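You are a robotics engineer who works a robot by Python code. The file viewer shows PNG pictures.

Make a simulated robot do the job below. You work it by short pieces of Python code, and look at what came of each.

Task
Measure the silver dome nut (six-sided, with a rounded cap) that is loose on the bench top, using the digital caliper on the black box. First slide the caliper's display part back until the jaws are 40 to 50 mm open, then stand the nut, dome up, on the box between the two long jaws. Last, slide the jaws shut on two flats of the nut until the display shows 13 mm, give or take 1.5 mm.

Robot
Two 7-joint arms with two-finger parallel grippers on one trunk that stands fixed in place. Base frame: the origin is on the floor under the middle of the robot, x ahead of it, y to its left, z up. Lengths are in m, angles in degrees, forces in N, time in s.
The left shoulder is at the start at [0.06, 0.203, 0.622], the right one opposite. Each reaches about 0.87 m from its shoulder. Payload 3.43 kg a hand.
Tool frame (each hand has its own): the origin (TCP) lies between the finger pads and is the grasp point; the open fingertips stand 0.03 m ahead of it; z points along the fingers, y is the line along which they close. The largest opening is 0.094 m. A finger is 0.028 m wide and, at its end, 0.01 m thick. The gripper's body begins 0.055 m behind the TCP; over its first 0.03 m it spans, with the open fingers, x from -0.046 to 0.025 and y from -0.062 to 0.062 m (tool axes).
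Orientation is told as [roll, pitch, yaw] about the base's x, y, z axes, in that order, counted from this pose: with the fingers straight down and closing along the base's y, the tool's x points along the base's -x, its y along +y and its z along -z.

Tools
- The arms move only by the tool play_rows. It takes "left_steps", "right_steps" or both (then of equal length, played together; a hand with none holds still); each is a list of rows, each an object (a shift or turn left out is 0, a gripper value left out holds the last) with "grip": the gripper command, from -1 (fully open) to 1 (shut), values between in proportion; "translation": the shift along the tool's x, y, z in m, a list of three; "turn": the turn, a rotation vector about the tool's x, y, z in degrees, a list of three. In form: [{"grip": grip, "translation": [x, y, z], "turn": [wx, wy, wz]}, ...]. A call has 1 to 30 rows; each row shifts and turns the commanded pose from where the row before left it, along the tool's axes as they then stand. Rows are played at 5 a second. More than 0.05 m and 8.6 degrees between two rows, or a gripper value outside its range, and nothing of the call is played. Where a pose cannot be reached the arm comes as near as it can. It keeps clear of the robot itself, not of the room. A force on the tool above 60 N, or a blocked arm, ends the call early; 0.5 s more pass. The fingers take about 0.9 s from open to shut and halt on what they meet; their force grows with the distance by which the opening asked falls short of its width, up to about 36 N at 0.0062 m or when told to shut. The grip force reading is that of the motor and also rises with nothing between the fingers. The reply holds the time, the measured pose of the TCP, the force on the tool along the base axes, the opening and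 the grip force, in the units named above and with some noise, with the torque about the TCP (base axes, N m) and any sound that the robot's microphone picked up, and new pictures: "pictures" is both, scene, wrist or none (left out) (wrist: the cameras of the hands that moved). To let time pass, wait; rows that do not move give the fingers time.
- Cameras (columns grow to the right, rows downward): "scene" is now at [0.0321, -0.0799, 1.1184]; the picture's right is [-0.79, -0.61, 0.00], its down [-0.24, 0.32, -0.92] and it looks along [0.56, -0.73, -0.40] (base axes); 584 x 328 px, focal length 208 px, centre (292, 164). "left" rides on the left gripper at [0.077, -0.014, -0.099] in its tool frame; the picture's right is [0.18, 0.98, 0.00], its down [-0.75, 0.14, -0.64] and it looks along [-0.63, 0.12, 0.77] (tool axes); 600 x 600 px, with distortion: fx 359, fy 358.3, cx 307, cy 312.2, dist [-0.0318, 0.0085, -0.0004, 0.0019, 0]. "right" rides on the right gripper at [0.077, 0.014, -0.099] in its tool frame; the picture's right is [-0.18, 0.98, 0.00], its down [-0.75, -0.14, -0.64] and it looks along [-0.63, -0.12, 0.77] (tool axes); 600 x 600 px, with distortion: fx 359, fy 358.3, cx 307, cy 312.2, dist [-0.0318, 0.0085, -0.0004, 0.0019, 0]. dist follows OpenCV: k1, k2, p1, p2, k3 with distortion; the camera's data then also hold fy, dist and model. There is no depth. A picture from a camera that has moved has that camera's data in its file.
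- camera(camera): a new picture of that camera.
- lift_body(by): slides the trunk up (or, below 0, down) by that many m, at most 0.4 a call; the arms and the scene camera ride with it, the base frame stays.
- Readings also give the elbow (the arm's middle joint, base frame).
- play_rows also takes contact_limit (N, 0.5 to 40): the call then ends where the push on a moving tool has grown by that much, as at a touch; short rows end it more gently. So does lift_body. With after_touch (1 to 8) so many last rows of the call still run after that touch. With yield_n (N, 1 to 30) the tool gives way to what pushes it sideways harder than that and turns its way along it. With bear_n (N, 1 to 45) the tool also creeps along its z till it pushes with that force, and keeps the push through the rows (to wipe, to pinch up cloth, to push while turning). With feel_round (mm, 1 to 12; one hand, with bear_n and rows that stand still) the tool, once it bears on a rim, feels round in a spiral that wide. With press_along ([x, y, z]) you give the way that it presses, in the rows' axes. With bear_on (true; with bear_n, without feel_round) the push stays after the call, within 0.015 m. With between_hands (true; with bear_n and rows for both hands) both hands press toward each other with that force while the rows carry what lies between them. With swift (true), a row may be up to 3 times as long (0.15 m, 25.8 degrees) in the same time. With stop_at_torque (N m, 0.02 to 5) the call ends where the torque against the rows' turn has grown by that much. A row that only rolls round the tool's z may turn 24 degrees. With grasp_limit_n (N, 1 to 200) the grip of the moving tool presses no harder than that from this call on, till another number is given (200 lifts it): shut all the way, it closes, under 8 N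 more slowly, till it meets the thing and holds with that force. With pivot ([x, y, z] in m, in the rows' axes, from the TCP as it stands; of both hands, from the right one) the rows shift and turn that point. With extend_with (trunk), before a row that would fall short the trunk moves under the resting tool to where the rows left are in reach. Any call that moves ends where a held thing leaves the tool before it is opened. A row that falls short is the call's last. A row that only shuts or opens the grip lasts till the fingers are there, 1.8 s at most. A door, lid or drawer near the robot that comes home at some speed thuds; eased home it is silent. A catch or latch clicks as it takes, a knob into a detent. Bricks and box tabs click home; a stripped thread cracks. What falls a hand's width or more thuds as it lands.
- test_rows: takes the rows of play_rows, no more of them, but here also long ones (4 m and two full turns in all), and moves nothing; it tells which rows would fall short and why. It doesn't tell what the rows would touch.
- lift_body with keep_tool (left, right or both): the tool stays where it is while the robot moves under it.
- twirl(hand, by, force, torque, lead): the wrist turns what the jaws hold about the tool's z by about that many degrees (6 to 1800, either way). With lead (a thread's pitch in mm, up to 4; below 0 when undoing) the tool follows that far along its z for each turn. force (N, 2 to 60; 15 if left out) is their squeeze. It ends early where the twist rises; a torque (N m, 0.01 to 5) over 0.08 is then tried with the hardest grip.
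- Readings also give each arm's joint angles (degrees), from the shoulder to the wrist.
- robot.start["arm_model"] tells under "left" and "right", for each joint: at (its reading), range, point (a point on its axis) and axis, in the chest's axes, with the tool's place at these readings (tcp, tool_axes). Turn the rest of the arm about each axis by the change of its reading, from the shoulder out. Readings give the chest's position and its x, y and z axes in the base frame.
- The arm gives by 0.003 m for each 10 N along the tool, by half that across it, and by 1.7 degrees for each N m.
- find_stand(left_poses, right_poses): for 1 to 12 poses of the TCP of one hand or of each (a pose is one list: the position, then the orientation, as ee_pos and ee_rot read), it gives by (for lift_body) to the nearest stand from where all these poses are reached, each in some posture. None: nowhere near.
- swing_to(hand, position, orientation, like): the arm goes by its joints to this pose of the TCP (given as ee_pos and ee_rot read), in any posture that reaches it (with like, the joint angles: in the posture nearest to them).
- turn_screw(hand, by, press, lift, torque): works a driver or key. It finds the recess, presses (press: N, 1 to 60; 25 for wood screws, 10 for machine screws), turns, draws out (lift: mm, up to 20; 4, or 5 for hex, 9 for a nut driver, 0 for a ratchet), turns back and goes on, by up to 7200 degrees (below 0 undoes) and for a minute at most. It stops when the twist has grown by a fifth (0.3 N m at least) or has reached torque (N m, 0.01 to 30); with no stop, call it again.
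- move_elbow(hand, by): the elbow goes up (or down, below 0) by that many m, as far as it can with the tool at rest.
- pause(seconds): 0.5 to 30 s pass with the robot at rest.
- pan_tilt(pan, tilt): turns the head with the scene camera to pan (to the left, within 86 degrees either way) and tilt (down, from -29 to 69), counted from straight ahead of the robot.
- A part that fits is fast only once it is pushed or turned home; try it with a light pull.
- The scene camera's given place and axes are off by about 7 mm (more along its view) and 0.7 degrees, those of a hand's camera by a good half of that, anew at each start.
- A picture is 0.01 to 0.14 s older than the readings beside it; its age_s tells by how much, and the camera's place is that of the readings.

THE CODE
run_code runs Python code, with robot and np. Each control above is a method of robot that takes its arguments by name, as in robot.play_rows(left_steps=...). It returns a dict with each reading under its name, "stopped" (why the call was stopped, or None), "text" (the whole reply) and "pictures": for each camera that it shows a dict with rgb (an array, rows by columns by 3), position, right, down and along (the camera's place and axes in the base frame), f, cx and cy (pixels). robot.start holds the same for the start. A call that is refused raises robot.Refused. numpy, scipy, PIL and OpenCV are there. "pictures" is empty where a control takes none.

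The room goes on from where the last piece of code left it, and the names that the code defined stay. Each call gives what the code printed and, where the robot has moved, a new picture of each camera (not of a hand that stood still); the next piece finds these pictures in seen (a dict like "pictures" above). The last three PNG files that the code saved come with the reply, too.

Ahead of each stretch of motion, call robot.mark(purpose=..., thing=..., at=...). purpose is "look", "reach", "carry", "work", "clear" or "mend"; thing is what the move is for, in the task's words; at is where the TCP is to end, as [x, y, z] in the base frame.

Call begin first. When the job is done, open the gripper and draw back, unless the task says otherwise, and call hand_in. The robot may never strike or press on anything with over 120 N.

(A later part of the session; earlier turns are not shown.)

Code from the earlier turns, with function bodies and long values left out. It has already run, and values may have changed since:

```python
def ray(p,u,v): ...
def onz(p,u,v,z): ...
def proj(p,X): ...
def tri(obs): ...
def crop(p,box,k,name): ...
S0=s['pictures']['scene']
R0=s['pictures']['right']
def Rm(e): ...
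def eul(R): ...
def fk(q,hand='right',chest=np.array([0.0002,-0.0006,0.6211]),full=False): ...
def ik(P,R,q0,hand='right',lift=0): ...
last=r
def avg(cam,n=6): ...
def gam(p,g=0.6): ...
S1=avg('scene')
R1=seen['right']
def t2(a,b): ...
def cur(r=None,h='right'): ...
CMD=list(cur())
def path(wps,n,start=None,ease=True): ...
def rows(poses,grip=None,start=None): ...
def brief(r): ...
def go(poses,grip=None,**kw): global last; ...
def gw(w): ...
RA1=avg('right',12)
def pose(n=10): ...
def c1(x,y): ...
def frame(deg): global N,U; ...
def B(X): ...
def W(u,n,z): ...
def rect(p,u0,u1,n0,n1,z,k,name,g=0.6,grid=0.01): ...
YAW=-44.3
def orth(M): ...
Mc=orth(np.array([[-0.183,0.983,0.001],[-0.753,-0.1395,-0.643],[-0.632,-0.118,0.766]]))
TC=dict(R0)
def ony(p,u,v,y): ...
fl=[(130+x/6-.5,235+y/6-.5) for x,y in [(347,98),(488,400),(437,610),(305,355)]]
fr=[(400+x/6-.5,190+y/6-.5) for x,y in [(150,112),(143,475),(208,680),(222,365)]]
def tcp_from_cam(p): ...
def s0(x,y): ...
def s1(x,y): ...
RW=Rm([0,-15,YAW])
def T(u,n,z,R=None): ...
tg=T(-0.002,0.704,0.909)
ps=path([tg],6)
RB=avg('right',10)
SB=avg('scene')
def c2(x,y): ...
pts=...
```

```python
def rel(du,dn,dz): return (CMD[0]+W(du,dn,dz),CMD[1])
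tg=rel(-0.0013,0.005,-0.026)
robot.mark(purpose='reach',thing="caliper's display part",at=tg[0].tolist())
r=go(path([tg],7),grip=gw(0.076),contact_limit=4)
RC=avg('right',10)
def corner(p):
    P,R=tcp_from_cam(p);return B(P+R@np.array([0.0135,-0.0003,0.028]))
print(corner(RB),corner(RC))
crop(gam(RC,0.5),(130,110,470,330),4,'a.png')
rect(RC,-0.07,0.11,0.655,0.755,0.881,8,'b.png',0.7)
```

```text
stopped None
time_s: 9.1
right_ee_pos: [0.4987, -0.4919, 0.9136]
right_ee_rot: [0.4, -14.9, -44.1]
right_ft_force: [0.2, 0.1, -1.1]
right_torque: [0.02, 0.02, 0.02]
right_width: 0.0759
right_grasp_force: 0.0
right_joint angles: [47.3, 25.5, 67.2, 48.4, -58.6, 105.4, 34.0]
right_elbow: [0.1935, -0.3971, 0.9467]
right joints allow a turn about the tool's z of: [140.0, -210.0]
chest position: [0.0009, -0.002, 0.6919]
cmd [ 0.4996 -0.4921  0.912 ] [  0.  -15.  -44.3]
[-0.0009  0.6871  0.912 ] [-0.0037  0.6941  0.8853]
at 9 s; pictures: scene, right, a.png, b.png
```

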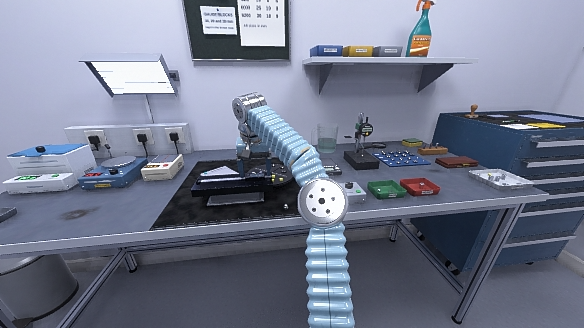

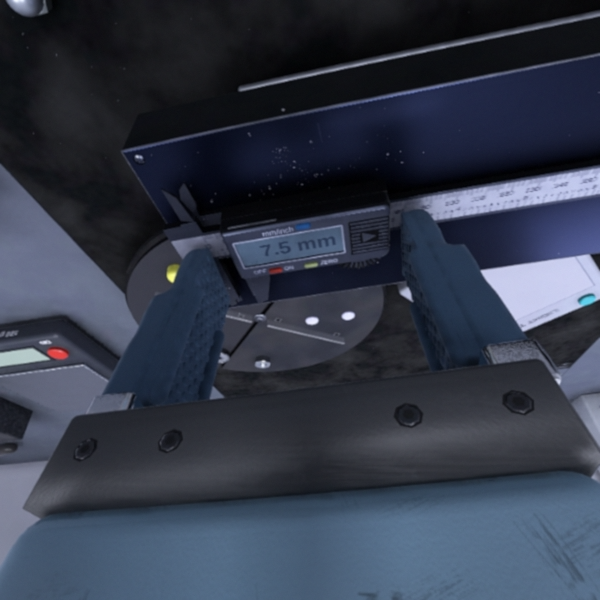

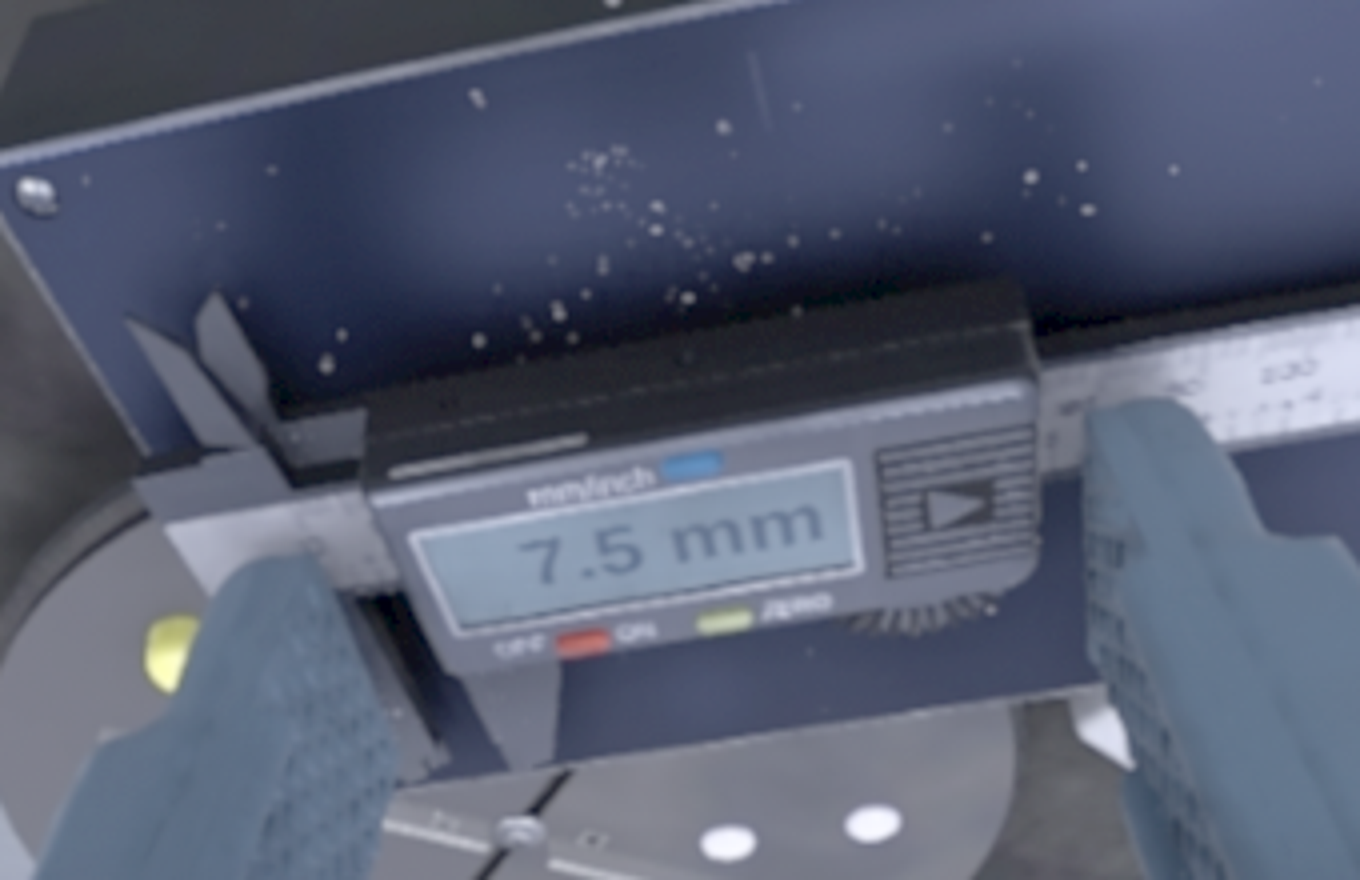

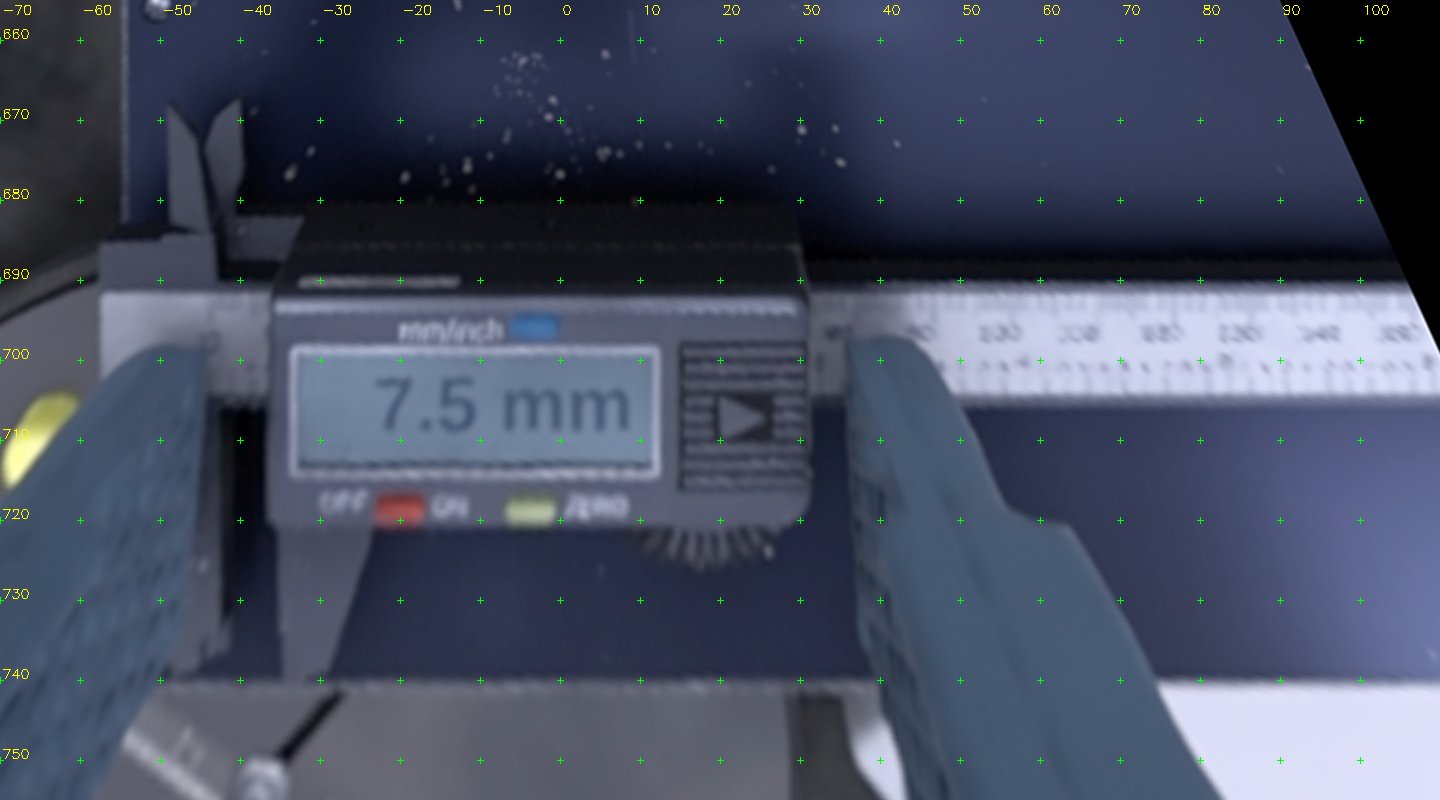

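```python
tg=rel(0.0012,-0.003,-0.0036)
robot.mark(purpose='reach',thing="caliper's display part",at=tg[0].tolist())
r=go(path([tg],3,ease=False),contact_limit=3)
if not r['stopped']:
    r=go([tuple(CMD)],grip=1,grasp_limit_n=12)
RD=avg('right',8)
print(corner(RD))
rect(RD,-0.07,0.11,0.655,0.755,0.881,8,'b.png',0.7)
```

```text
stopped stopped in row 3 (right hand): the force on the tool changed by as much as was asked; the commanded pose now lies on the row's line, as far along as the tool got
time_s: 10.4
right_ee_pos: [0.4985, -0.4882, 0.9129]
right_ee_rot: [0.3, -14.9, -44.1]
right_ft_force: [1.0, -0.1, 2.3]
right_torque: [-0.08, 0.06, 0.02]
right_width: 0.0758
right_grasp_force: 0.0
right_joint angles: [48.1, 25.0, 67.3, 49.8, -57.9, 104.9, 34.7]
right_elbow: [0.1914, -0.3945, 0.948]
right joints allow a turn about the tool's z of: [140.0, -210.0]
chest position: [0.0008, -0.0018, 0.6919]
stopped in row 3 (right hand): the force on the tool changed by as much as was asked; the commanded pose now lies on the row's line, as far along as the tool got
cmd [ 0.4985 -0.4882  0.9129] [  0.3 -14.9 -44.1]
[-0.0022  0.6915  0.8838]
at 10 s; pictures: scene, right, b.png
```

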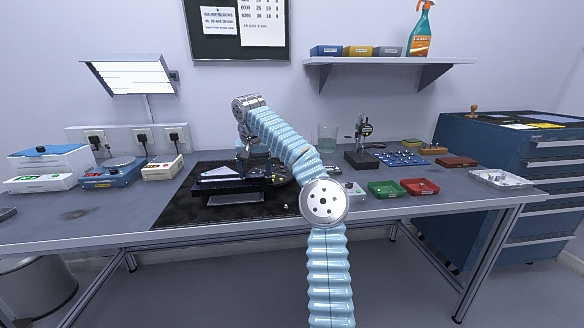

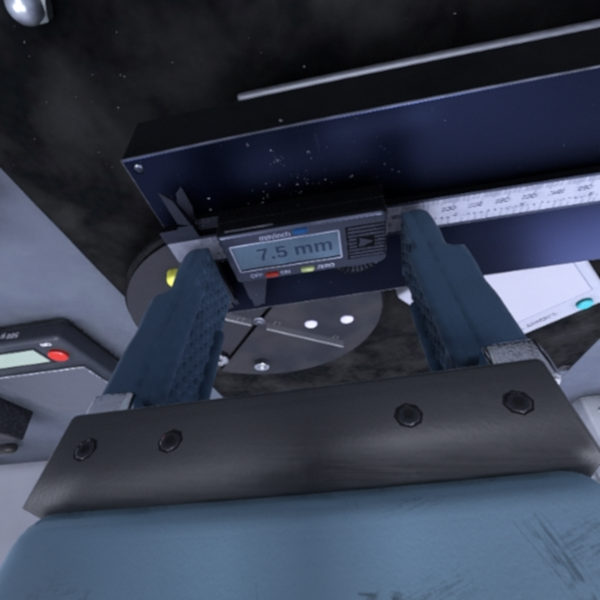

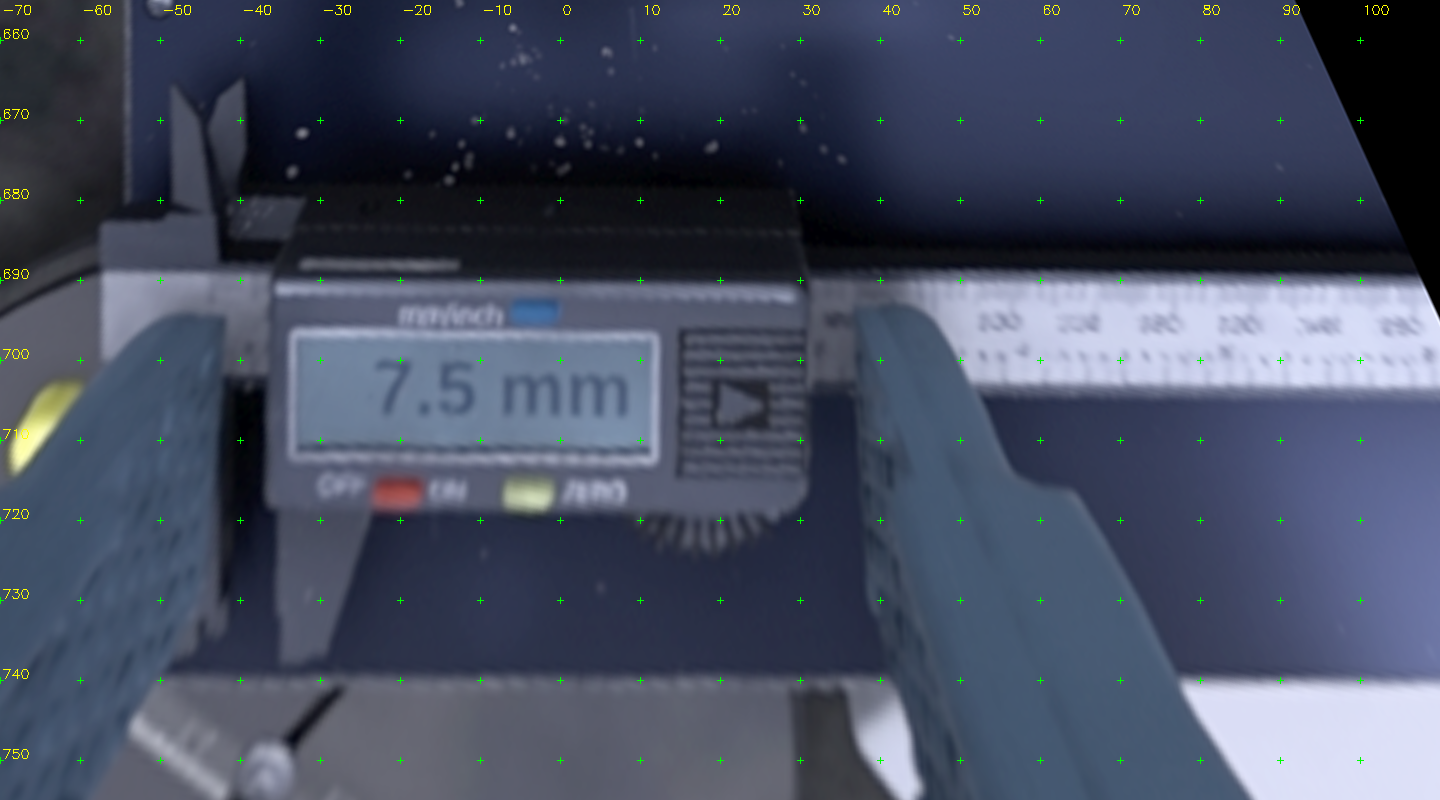

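```python
CMD[:]=[tg[0]+np.array([0,0,0.0012]),RW]
def go(poses,grip=None,**kw):
    global last
    off=CMD[0]-np.array(last['right_ee_pos'])
    r=robot.play_rows(right_steps=rows(poses,grip),**kw);last=r
    if r['stopped']:
        est=np.array(r['right_ee_pos'])+off
        i=int(np.argmin([np.linalg.norm(p-est) for p,_ in poses]));CMD[:]=[est,poses[i][1]]
    else: CMD[:]=poses[-1]
    brief(r);print('cmd',B(CMD[0]),eul(CMD[1]),'meas',B(r['right_ee_pos']),'F',B(r['right_ft_force']))
    return r
tg=rel(0,0,0.0012)
robot.mark(purpose='reach',thing="caliper's display part",at=tg[0].tolist())
r=go([tg,tg],grip=[None,1],grasp_limit_n=12)
RD=avg('right',8)
print(corner(RD))
rect(RD,-0.07,0.11,0.655,0.755,0.881,8,'b.png',0.7)
```

```text
stopped None
time_s: 12.1
right_ee_pos: [0.4986, -0.4904, 0.9137]
right_ee_rot: [0.1, -15.0, -44.1]
right_ft_force: [1.0, 0.0, 0.5]
right_torque: [-0.03, -0.01, 0.05]
right_width: 0.0629
right_grasp_force: 10.2
right_joint angles: [47.8, 24.9, 67.0, 49.5, -58.0, 105.0, 34.5]
right_elbow: [0.1894, -0.3925, 0.9461]
right joints allow a turn about the tool's z of: [140.0, -210.0]
chest position: [0.0009, -0.002, 0.6919]
cmd [-0.0021  0.6982  0.9108] [  0.  -15.  -44.3] meas [-0.0027  0.6993  0.9137] F [0.6984 0.7157 0.5   ]
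[-0.0042  0.6927  0.8833]
at 12 s; pictures: scene, right, b.png
```

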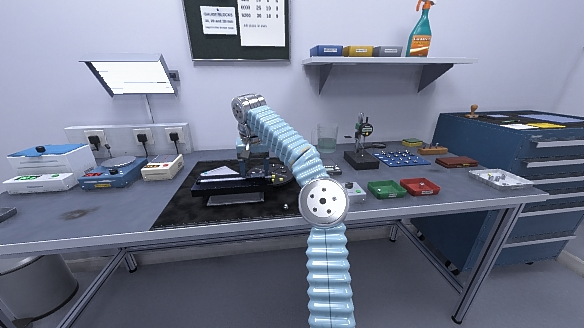

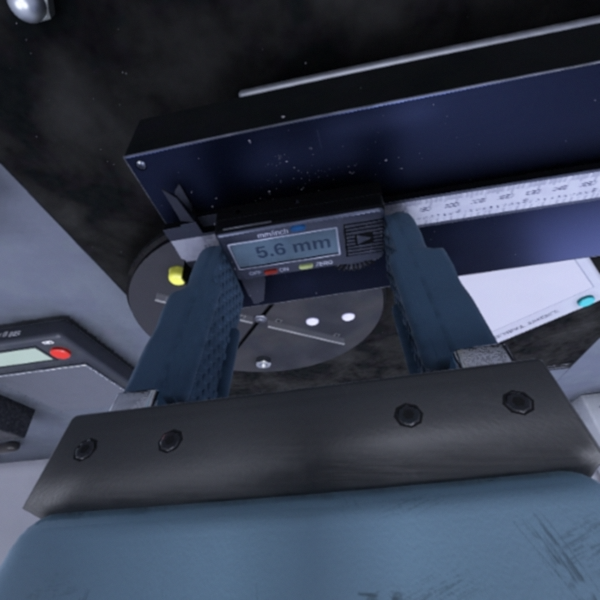

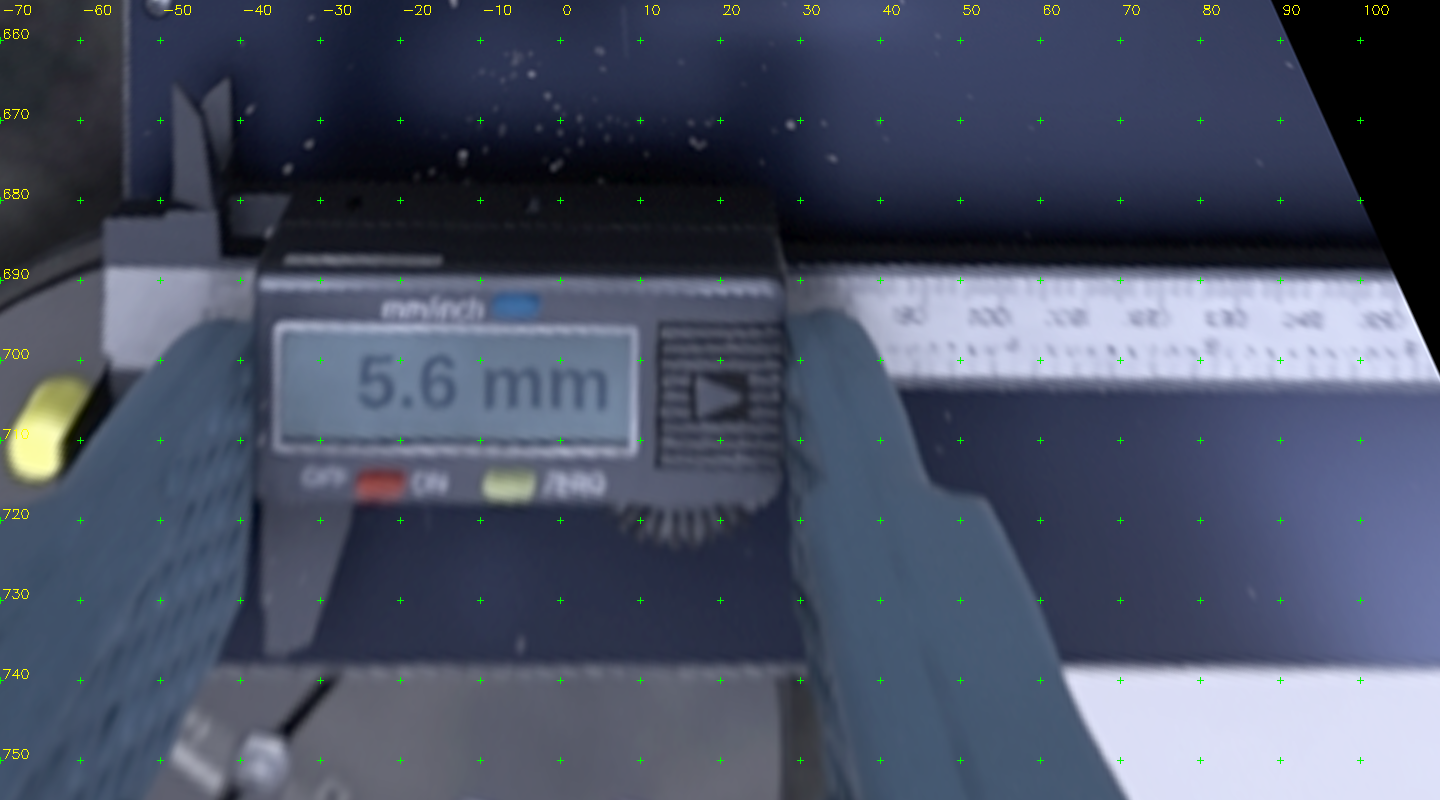

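```python
GRIP_H=[CMD[0].copy(),np.array(last['right_ee_pos']),corner(RD)]
tg=rel(0.0418,0.0002,0.0003)
robot.mark(purpose='work',thing="caliper's display part",at=tg[0].tolist())
r=go(path([tg],10),contact_limit=12)
RE=avg('right',8)
print(corner(RE))
rect(RE,-0.07,0.11,0.655,0.755,0.881,8,'b.png',0.6)
crop(gam(RE,0.5),(40,130,400,340),4,'a.png')
```

```text
stopped None
time_s: 14.5
right_ee_pos: [0.5268, -0.4604, 0.9138]
right_ee_rot: [-0.1, -15.0, -44.4]
right_ft_force: [0.8, -0.5, -0.2]
right_torque: [-0.04, -0.02, -0.2]
right_width: 0.0629
right_grasp_force: 9.9
right_joint angles: [37.5, 28.5, 63.5, 45.1, -62.2, 107.3, 37.6]
right_elbow: [0.2206, -0.3816, 0.9423]
right joints allow a turn about the tool's z of: [140.0, -210.0]
chest position: [0.001, -0.002, 0.6919]
cmd [0.0397 0.6984 0.9111] [  0.  -15.  -44.3] meas [0.0384 0.6986 0.9138] F [ 0.2009  0.9218 -0.2   ]
[0.0378 0.6911 0.8846]
at 15 s; pictures: scene, right, b.png, a.png
```

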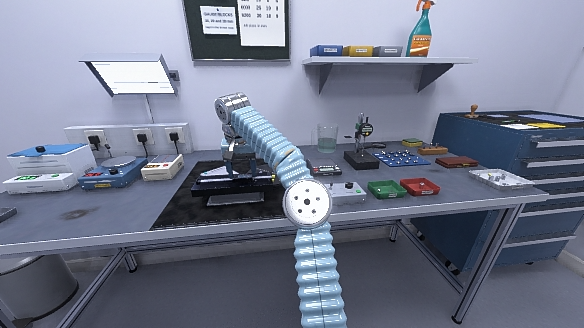

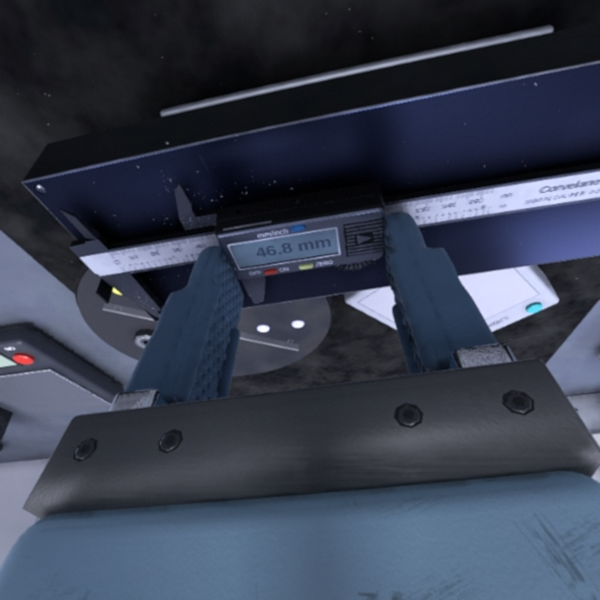

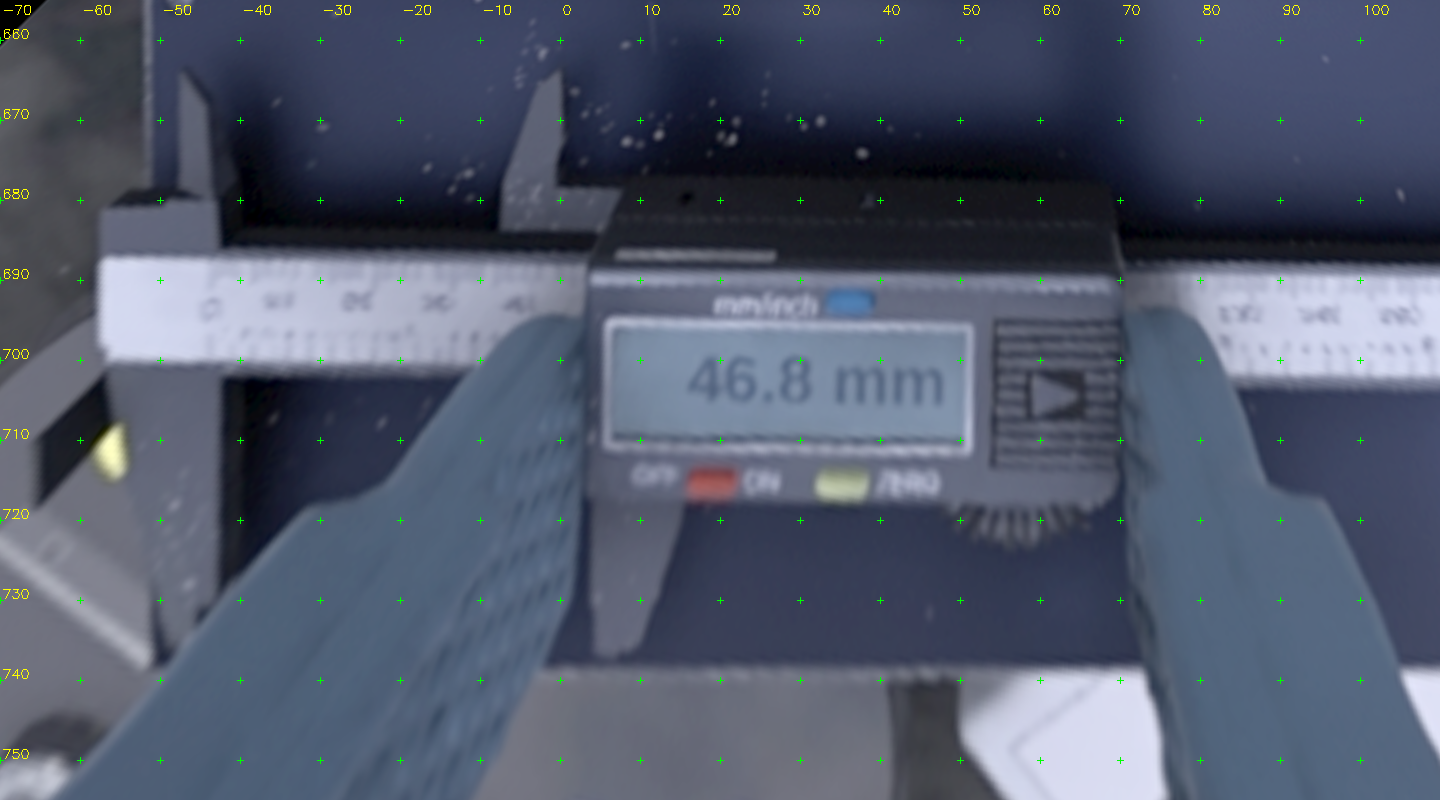

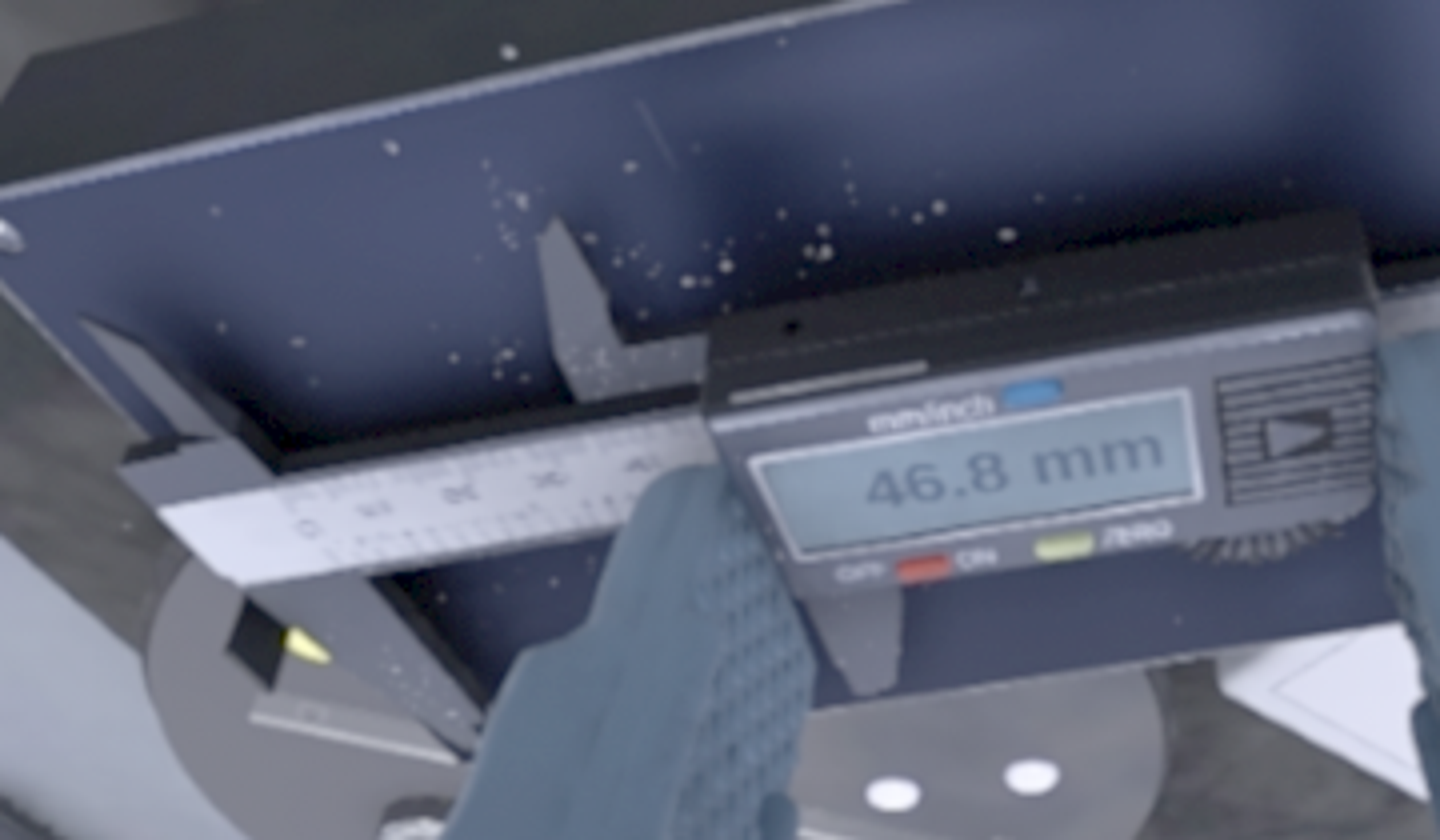

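```python
GRIP_O=[CMD[0].copy(),np.array(last['right_ee_pos']),corner(RE)]
RN=Rm([0,-15,-13.4])
OFF=W(-0.0019,-0.0012,0.004)   # camera-derived minus commanded
def fwd(R):
    f=-R[:,0].copy();f[2]=0;return f/np.linalg.norm(f)
def tcp_for_nut(nut_base,R,h,d=0.008):
    c=nut_base-d*fwd(R)+np.array([0,0,h+0.0025])
    return c-R@np.array([0.0135,-0.0003,0.028])-OFF
NUT=W(-0.0943,0.6205,0.8005)
PH=tcp_for_nut(NUT,RN,0.001)-0.035*RN[:,2]
print(B(PH))
p1=CMD[0]+W(0,-0.004,0.016)
wps=[(p1,RW),(CMD[0]+W(-0.012,-0.03,0.028),Rm([0,-15,-41])),(W(-0.05,0.605,0.928),Rm([0,-15,-25])),(PH+W(0.008,-0.005,0.025),Rm([0,-15,-15])),(PH,RN)]
ps=path(wps,14)
for p_,R_ in ps: print(B(p_),[B(p_+R_@np.array([x,y,0.03])).round(3) for x,y in((-.014,.04),(-.014,-.04),(.014,0))])
print(robot.test_rows(right_steps=rows(ps))['text'])
```

```text
[-0.0979  0.6119  0.8643]
[0.0399 0.698  0.9142] [array([0.08 , 0.719, 0.889]), array([-0.   ,  0.719,  0.889]), array([0.04 , 0.692, 0.882])]
[0.0401 0.6963 0.9227] [array([0.08 , 0.718, 0.897]), array([0.   , 0.718, 0.897]), array([0.04 , 0.691, 0.89 ])]
[0.0378 0.6891 0.9326] [array([0.078, 0.71 , 0.907]), array([-0.002,  0.711,  0.907]), array([0.038, 0.683, 0.9  ])]
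[0.03   0.6725 0.9384] [array([0.071, 0.692, 0.913]), array([-0.009,  0.696,  0.913]), array([0.03 , 0.667, 0.906])]
[0.0167 0.6518 0.9414] [array([0.059, 0.669, 0.916]), array([-0.021,  0.677,  0.916]), array([0.016, 0.646, 0.909])]
[-0.0009  0.6322  0.9421] [array([0.042, 0.646, 0.917]), array([-0.037,  0.66 ,  0.917]), array([-0.002,  0.627,  0.91 ])]
[-0.0217  0.6165  0.9391] [array([0.022, 0.627, 0.914]), array([-0.055,  0.647,  0.914]), array([-0.023,  0.611,  0.906])]
[-0.0436  0.6066  0.9313] [array([0.001, 0.614, 0.906]), array([-0.075,  0.639,  0.906]), array([-0.045,  0.601,  0.899])]
[-0.0644  0.6033  0.9187] [array([-0.019,  0.608,  0.893]), array([-0.093,  0.638,  0.893]), array([-0.067,  0.598,  0.886])]
[-0.0808  0.6044  0.9033] [array([-0.035,  0.606,  0.878]), array([-0.107,  0.641,  0.878]), array([-0.083,  0.599,  0.871])]
[-0.0906  0.6071  0.888 ] [array([-0.045,  0.606,  0.863]), array([-0.115,  0.645,  0.863]), array([-0.093,  0.602,  0.855])]
[-0.0951  0.6097  0.8753] [array([-0.05 ,  0.608,  0.85 ]), array([-0.119,  0.648,  0.85 ]), array([-0.098,  0.605,  0.843])]
[-0.0973  0.6113  0.8671] [array([-0.052,  0.609,  0.842]), array([-0.121,  0.65 ,  0.842]), array([-0.1  ,  0.606,  0.835])]
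[-0.0979  0.6119  0.8643] [array([-0.053,  0.61 ,  0.839]), array([-0.121,  0.651,  0.839]), array([-0.101,  0.607,  0.832])]
every row is in reach
at 15 s; pictures: scene
```

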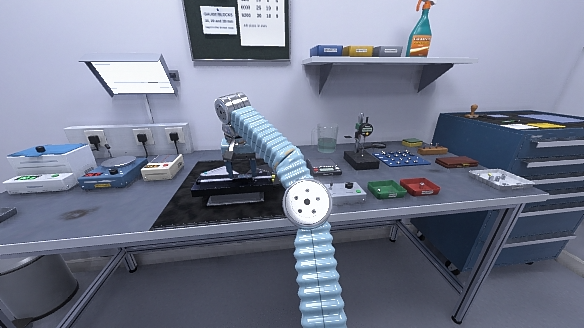

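```python
robot.mark(purpose='clear',thing="caliper's display part",at=CMD[0].tolist())
r=go([tuple(CMD)],grip=gw(0.075))
if r['right_width']>0.07:
    robot.mark(purpose='reach',thing="silver dome nut",at=PH.tolist())
    g=[None,None,None,None]+list(np.linspace(gw(0.068),gw(0.032),6))+[None]*4
    r=go(ps,grip=g)
RF=avg('right',8)
print(corner(RF))
rect(RF,-0.115,-0.075,0.60,0.64,0.807,22,'c.png',0.7,0.005)
crop(gam(RF,0.6),(200,130,400,330),5,'a.png')
```

```text
stopped None
time_s: 15.1
right_ee_pos: [0.5269, -0.46, 0.9151]
right_ee_rot: [-0.1, -14.9, -44.4]
right_ft_force: [-0.8, -0.5, 0.2]
right_mean force: [0.04, -0.46, -0.45]
right_torque: [0.01, 0.0, -0.01]
right_width: 0.0753
right_grasp_force: 0.1
right_joint angles: [37.0, 28.7, 63.3, 44.5, -62.5, 107.5, 37.5]
right_elbow: [0.2252, -0.3795, 0.9395]
right joints allow a turn about the tool's z of: [140.0, -210.0]
chest position: [0.001, -0.0019, 0.6919]
cmd [0.0397 0.6984 0.9111] [  0.  -15.  -44.3] meas [0.0388 0.6984 0.9151] F [-0.9166 -0.2233  0.2   ]
stopped None
time_s: 18.5
right_ee_pos: [0.3685, -0.498, 0.8653]
right_ee_rot: [-0.1, -15.1, -13.3]
right_ft_force: [0.8, 0.3, -0.6]
right_torque: [0.01, 0.03, 0.02]
right_width: 0.0372
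right_grasp_force: 0.1
right_joint angles: [79.1, -11.6, 39.7, 86.2, -1.1, 76.4, -27.6]
right_elbow: [0.0736, -0.2756, 1.0306]
right joints allow a turn about the tool's z of: [220.0, -150.0]
chest position: [0.0011, -0.0001, 0.6926]
cmd [-0.0979  0.6119  0.8643] [  0.  -15.  -13.4] meas [-0.099   0.6115  0.8653] F [ 0.7734  0.363  -0.6   ]
[-0.1027  0.6055  0.8367]
at 19 s; pictures: scene, right, c.png, a.png
```

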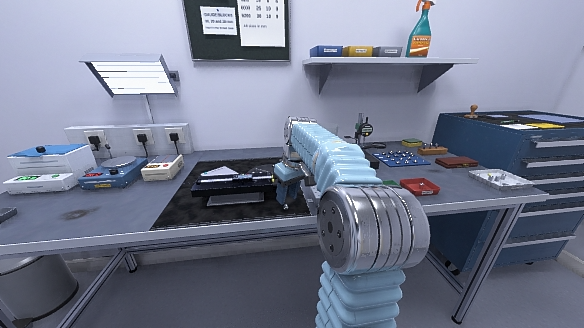

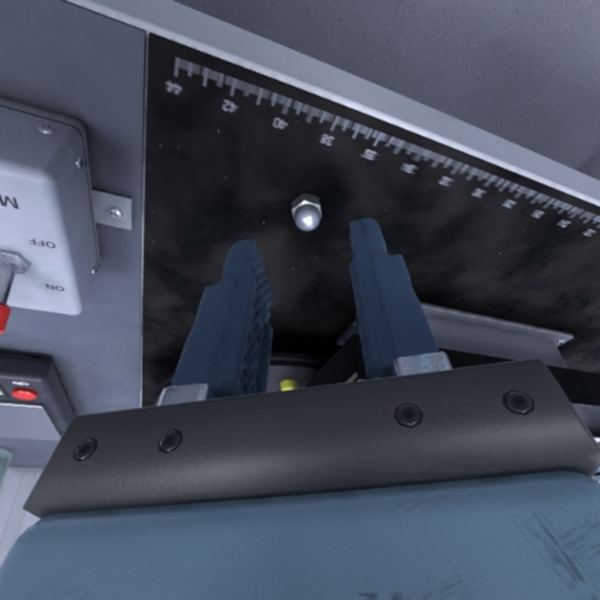

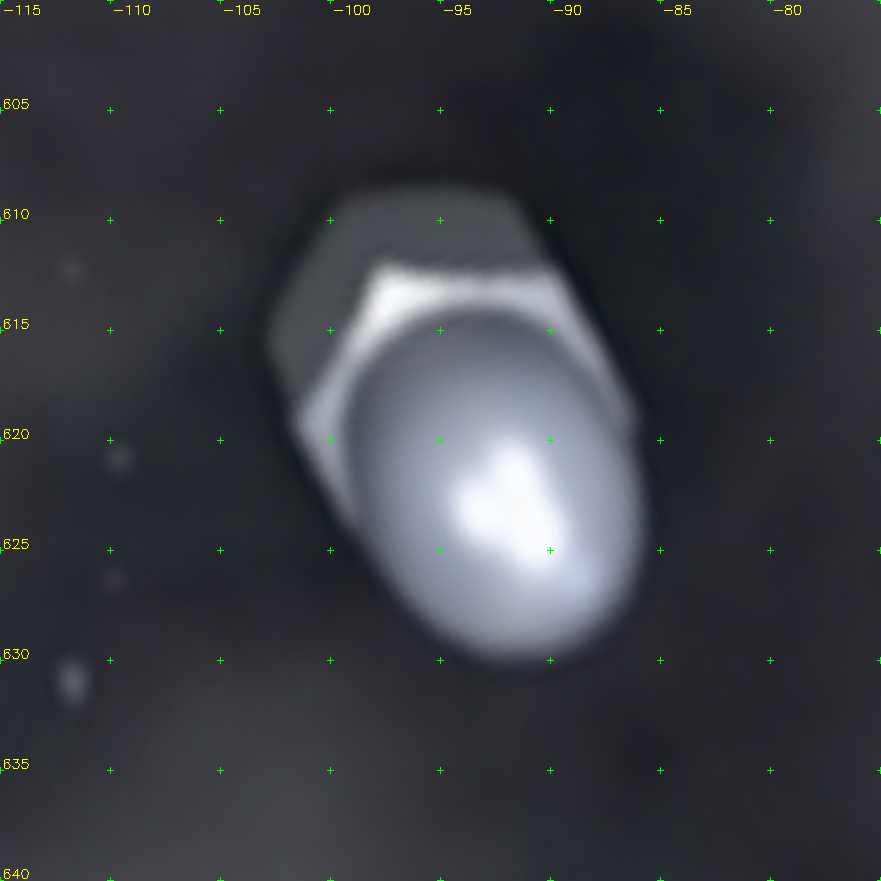

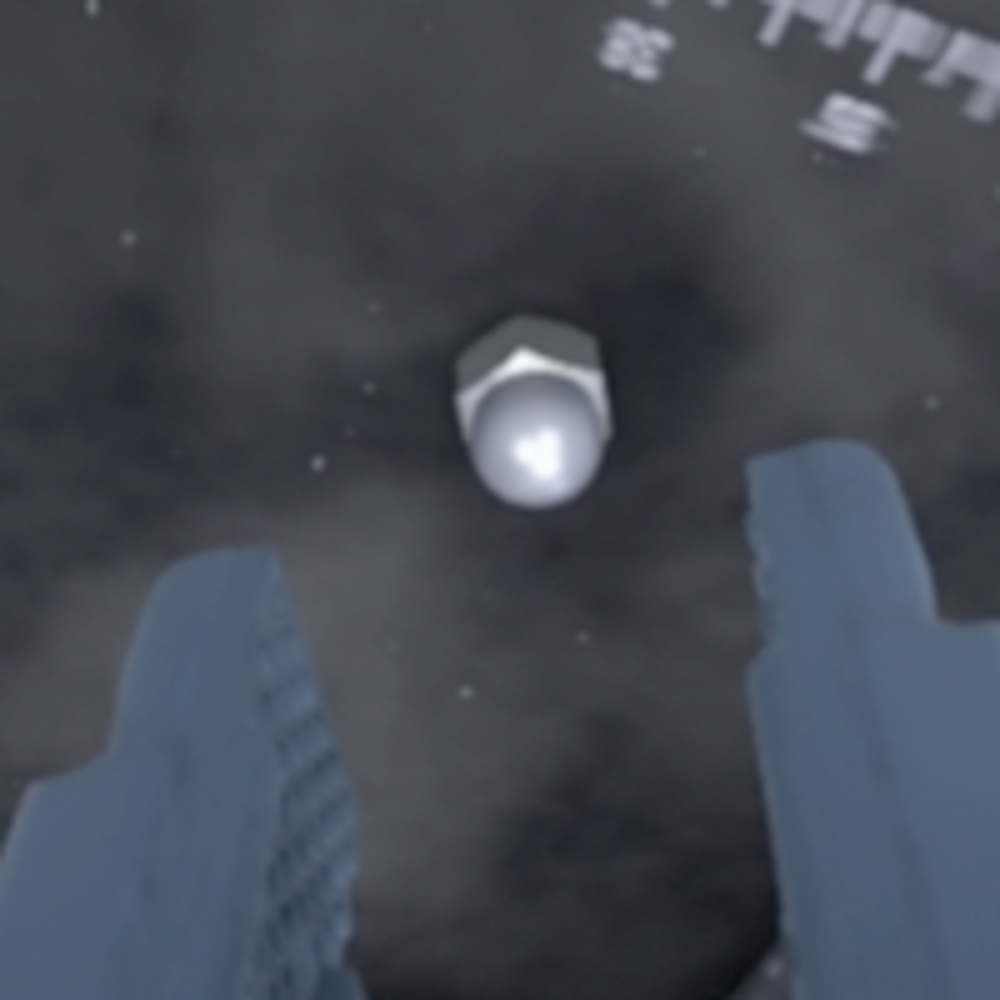

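```python
rect(RF,-0.175,0.06,0.555,0.605,0.801,6,'a.png',0.7)
rect(RA1,-0.175,0.06,0.555,0.605,0.801,6,'b.png',0.7)
def rp(p,x,y): return proj(p,W(-0.115+x/22000,0.60+y/22000,0.807))[0]
for a,b in [((378,298),(378,265)),((552,296),(552,270)),((632,447),(636,418))]:
    X,e=tri([(RA1,*rp(RA1,*a)),(RF,*rp(RF,*b))]);print(B(X),e)
print(B(RF['position']))
print(ony(TC,200+272/5-.5,130+548/5-.5,-0.0186),ony(TC,200+747/5-.5,130+460/5-.5,0.0186))
def onzt(u,v,z):
    o,d=ray(TC,u,v);return o+d*(z-o[2])/d[2]
print(onzt(200+272/5-.5,130+548/5-.5,0.028),onzt(200+747/5-.5,130+460/5-.5,0.028))
```

```text
[-0.0977  0.6132  0.8063] [np.float64(0.0006177404033517532), np.float64(0.0006177404033519064)]
[-0.0898  0.6132  0.8065] [np.float64(0.0004922567304724519), np.float64(0.000492256730472265)]
[-0.0861  0.6199  0.8067] [np.float64(0.0005705348918868989), np.float64(0.0005705348918868752)]
[-0.1391  0.5174  0.9429]
[ 0.0146 -0.0186  0.0252] [0.0105 0.0186 0.0347]
[ 0.0132 -0.0193  0.028 ] [0.0138 0.0184 0.028 ]
at 19 s; pictures: a.png, b.png
```

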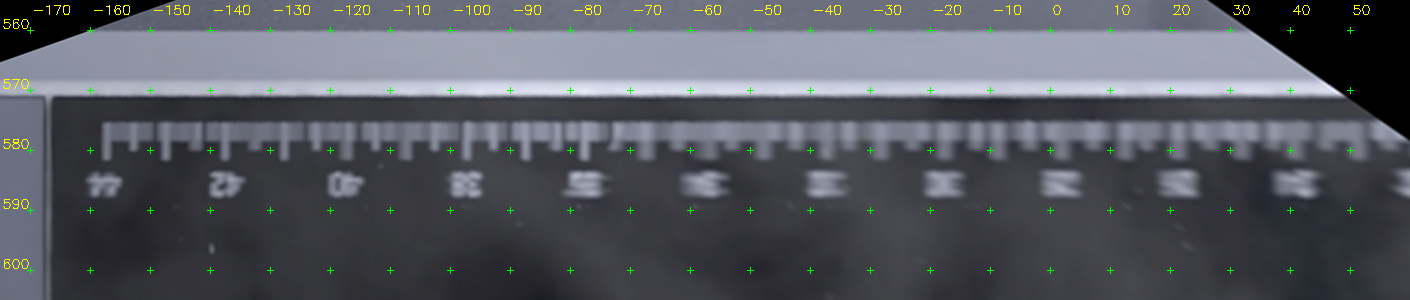

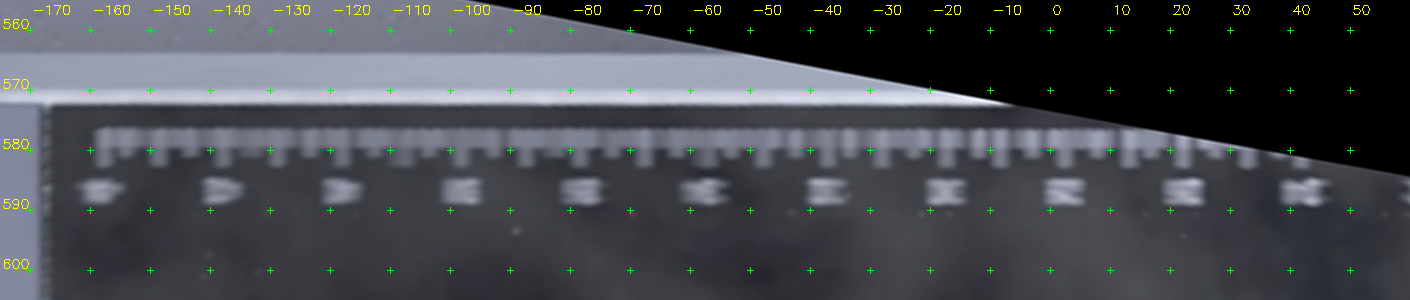

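```python
tg=rel(0.0048,0.0064,-0.032)
robot.mark(purpose='reach',thing="silver dome nut",at=tg[0].tolist())
r=go(path([tg],8),grip=gw(0.026),contact_limit=3)
RG=avg('right',8)
print(corner(RG))
rect(RG,-0.115,-0.075,0.60,0.64,0.807,22,'c.png',0.7,0.005)
crop(gam(RG,0.6),(220,160,380,320),6,'a.png')
```

```text
stopped None
time_s: 20.5
right_ee_pos: [0.3751, -0.4986, 0.8348]
right_ee_rot: [0.1, -14.8, -13.4]
right_ft_force: [0.1, 0.0, -0.5]
right_torque: [-0.02, -0.02, -0.02]
right_width: 0.0248
right_grasp_force: 0.1
right_joint angles: [78.5, -10.6, 39.9, 91.1, -2.2, 71.2, -26.6]
right_elbow: [0.0766, -0.283, 1.029]
right joints allow a turn about the tool's z of: [230.0, -150.0]
chest position: [0.0011, -0.0001, 0.6926]
cmd [-0.0931  0.6183  0.8323] [  0.  -15.  -13.4] meas [-0.0949  0.6167  0.8348] F [ 0.0698  0.0716 -0.5   ]
[-0.0989  0.6101  0.8056]
at 21 s; pictures: scene, right, c.png, a.png
```

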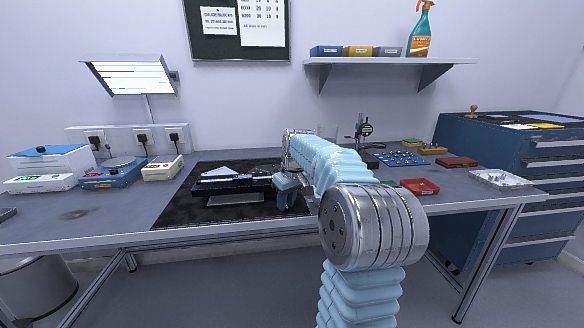

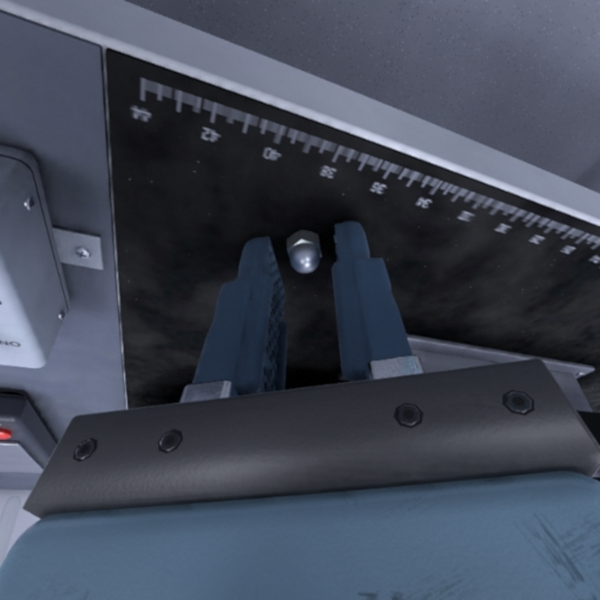

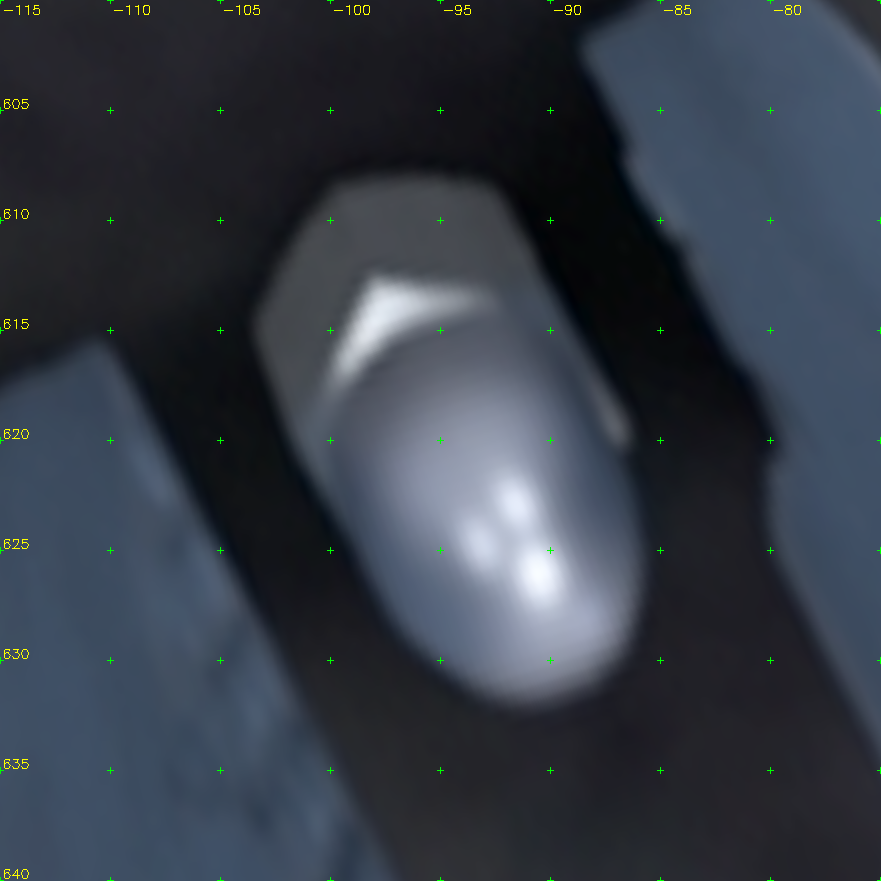

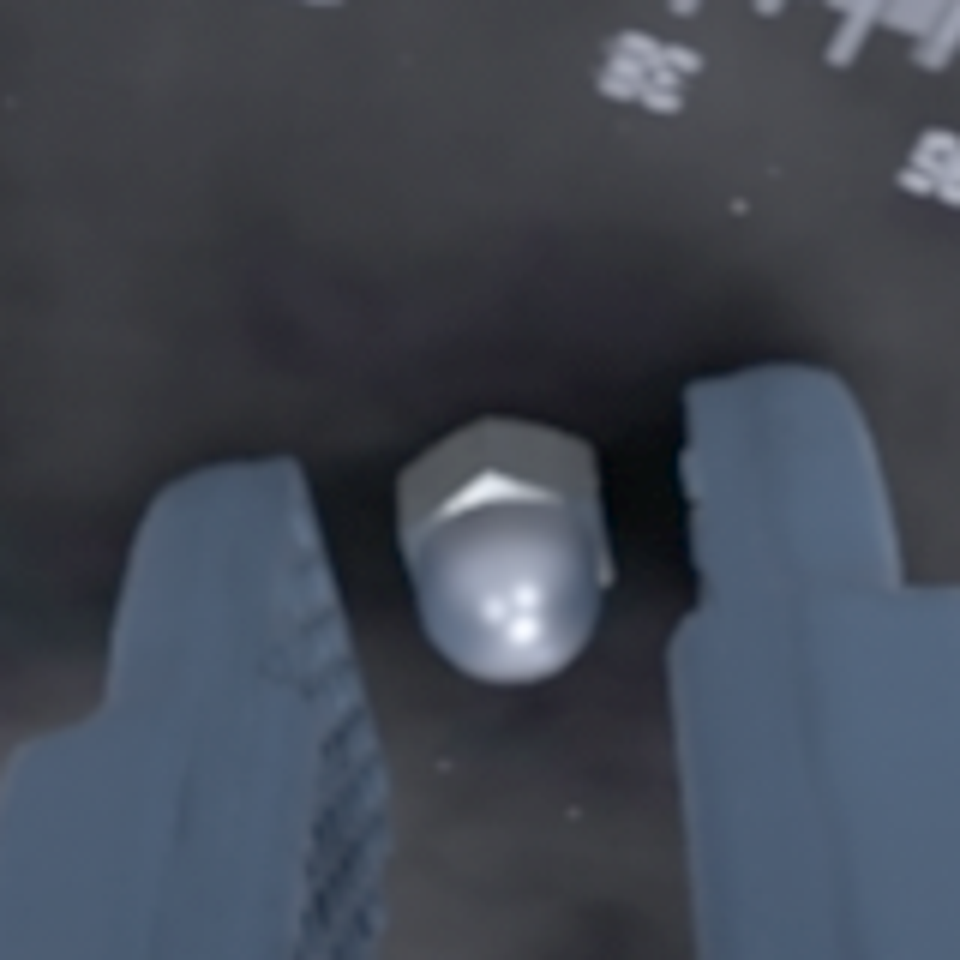

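```python
tg=rel(0.0012,0.0022,-0.0015)
robot.mark(purpose='reach',thing="silver dome nut",at=tg[0].tolist())
r=go([tg,tg],grip=[None,1],grasp_limit_n=15)
RH=avg('right',8)
print(corner(RH))
rect(RH,-0.115,-0.075,0.60,0.64,0.807,22,'c.png',0.7,0.005)
crop(gam(RH,0.6),(220,160,380,320),6,'a.png')
```

```text
stopped None
time_s: 22.0
right_ee_pos: [0.3783, -0.4987, 0.8327]
right_ee_rot: [-0.1, -14.9, -13.4]
right_ft_force: [0.5, -1.7, 1.9]
right_torque: [-0.02, -0.01, 0.05]
right_width: 0.0121
right_grasp_force: 12.9
right_joint angles: [78.4, -10.2, 40.3, 91.1, -2.7, 70.6, -26.0]
right_elbow: [0.0749, -0.2864, 1.0295]
right joints allow a turn about the tool's z of: [220.0, -150.0]
chest position: [0.001, -0.0001, 0.6927]
cmd [-0.0919  0.6205  0.8308] [  0.  -15.  -13.4] meas [-0.0927  0.619   0.8327] F [-0.8675  1.5452  1.9   ]
[-0.0972  0.6123  0.8028]
at 22 s; pictures: scene, right, c.png, a.png
```

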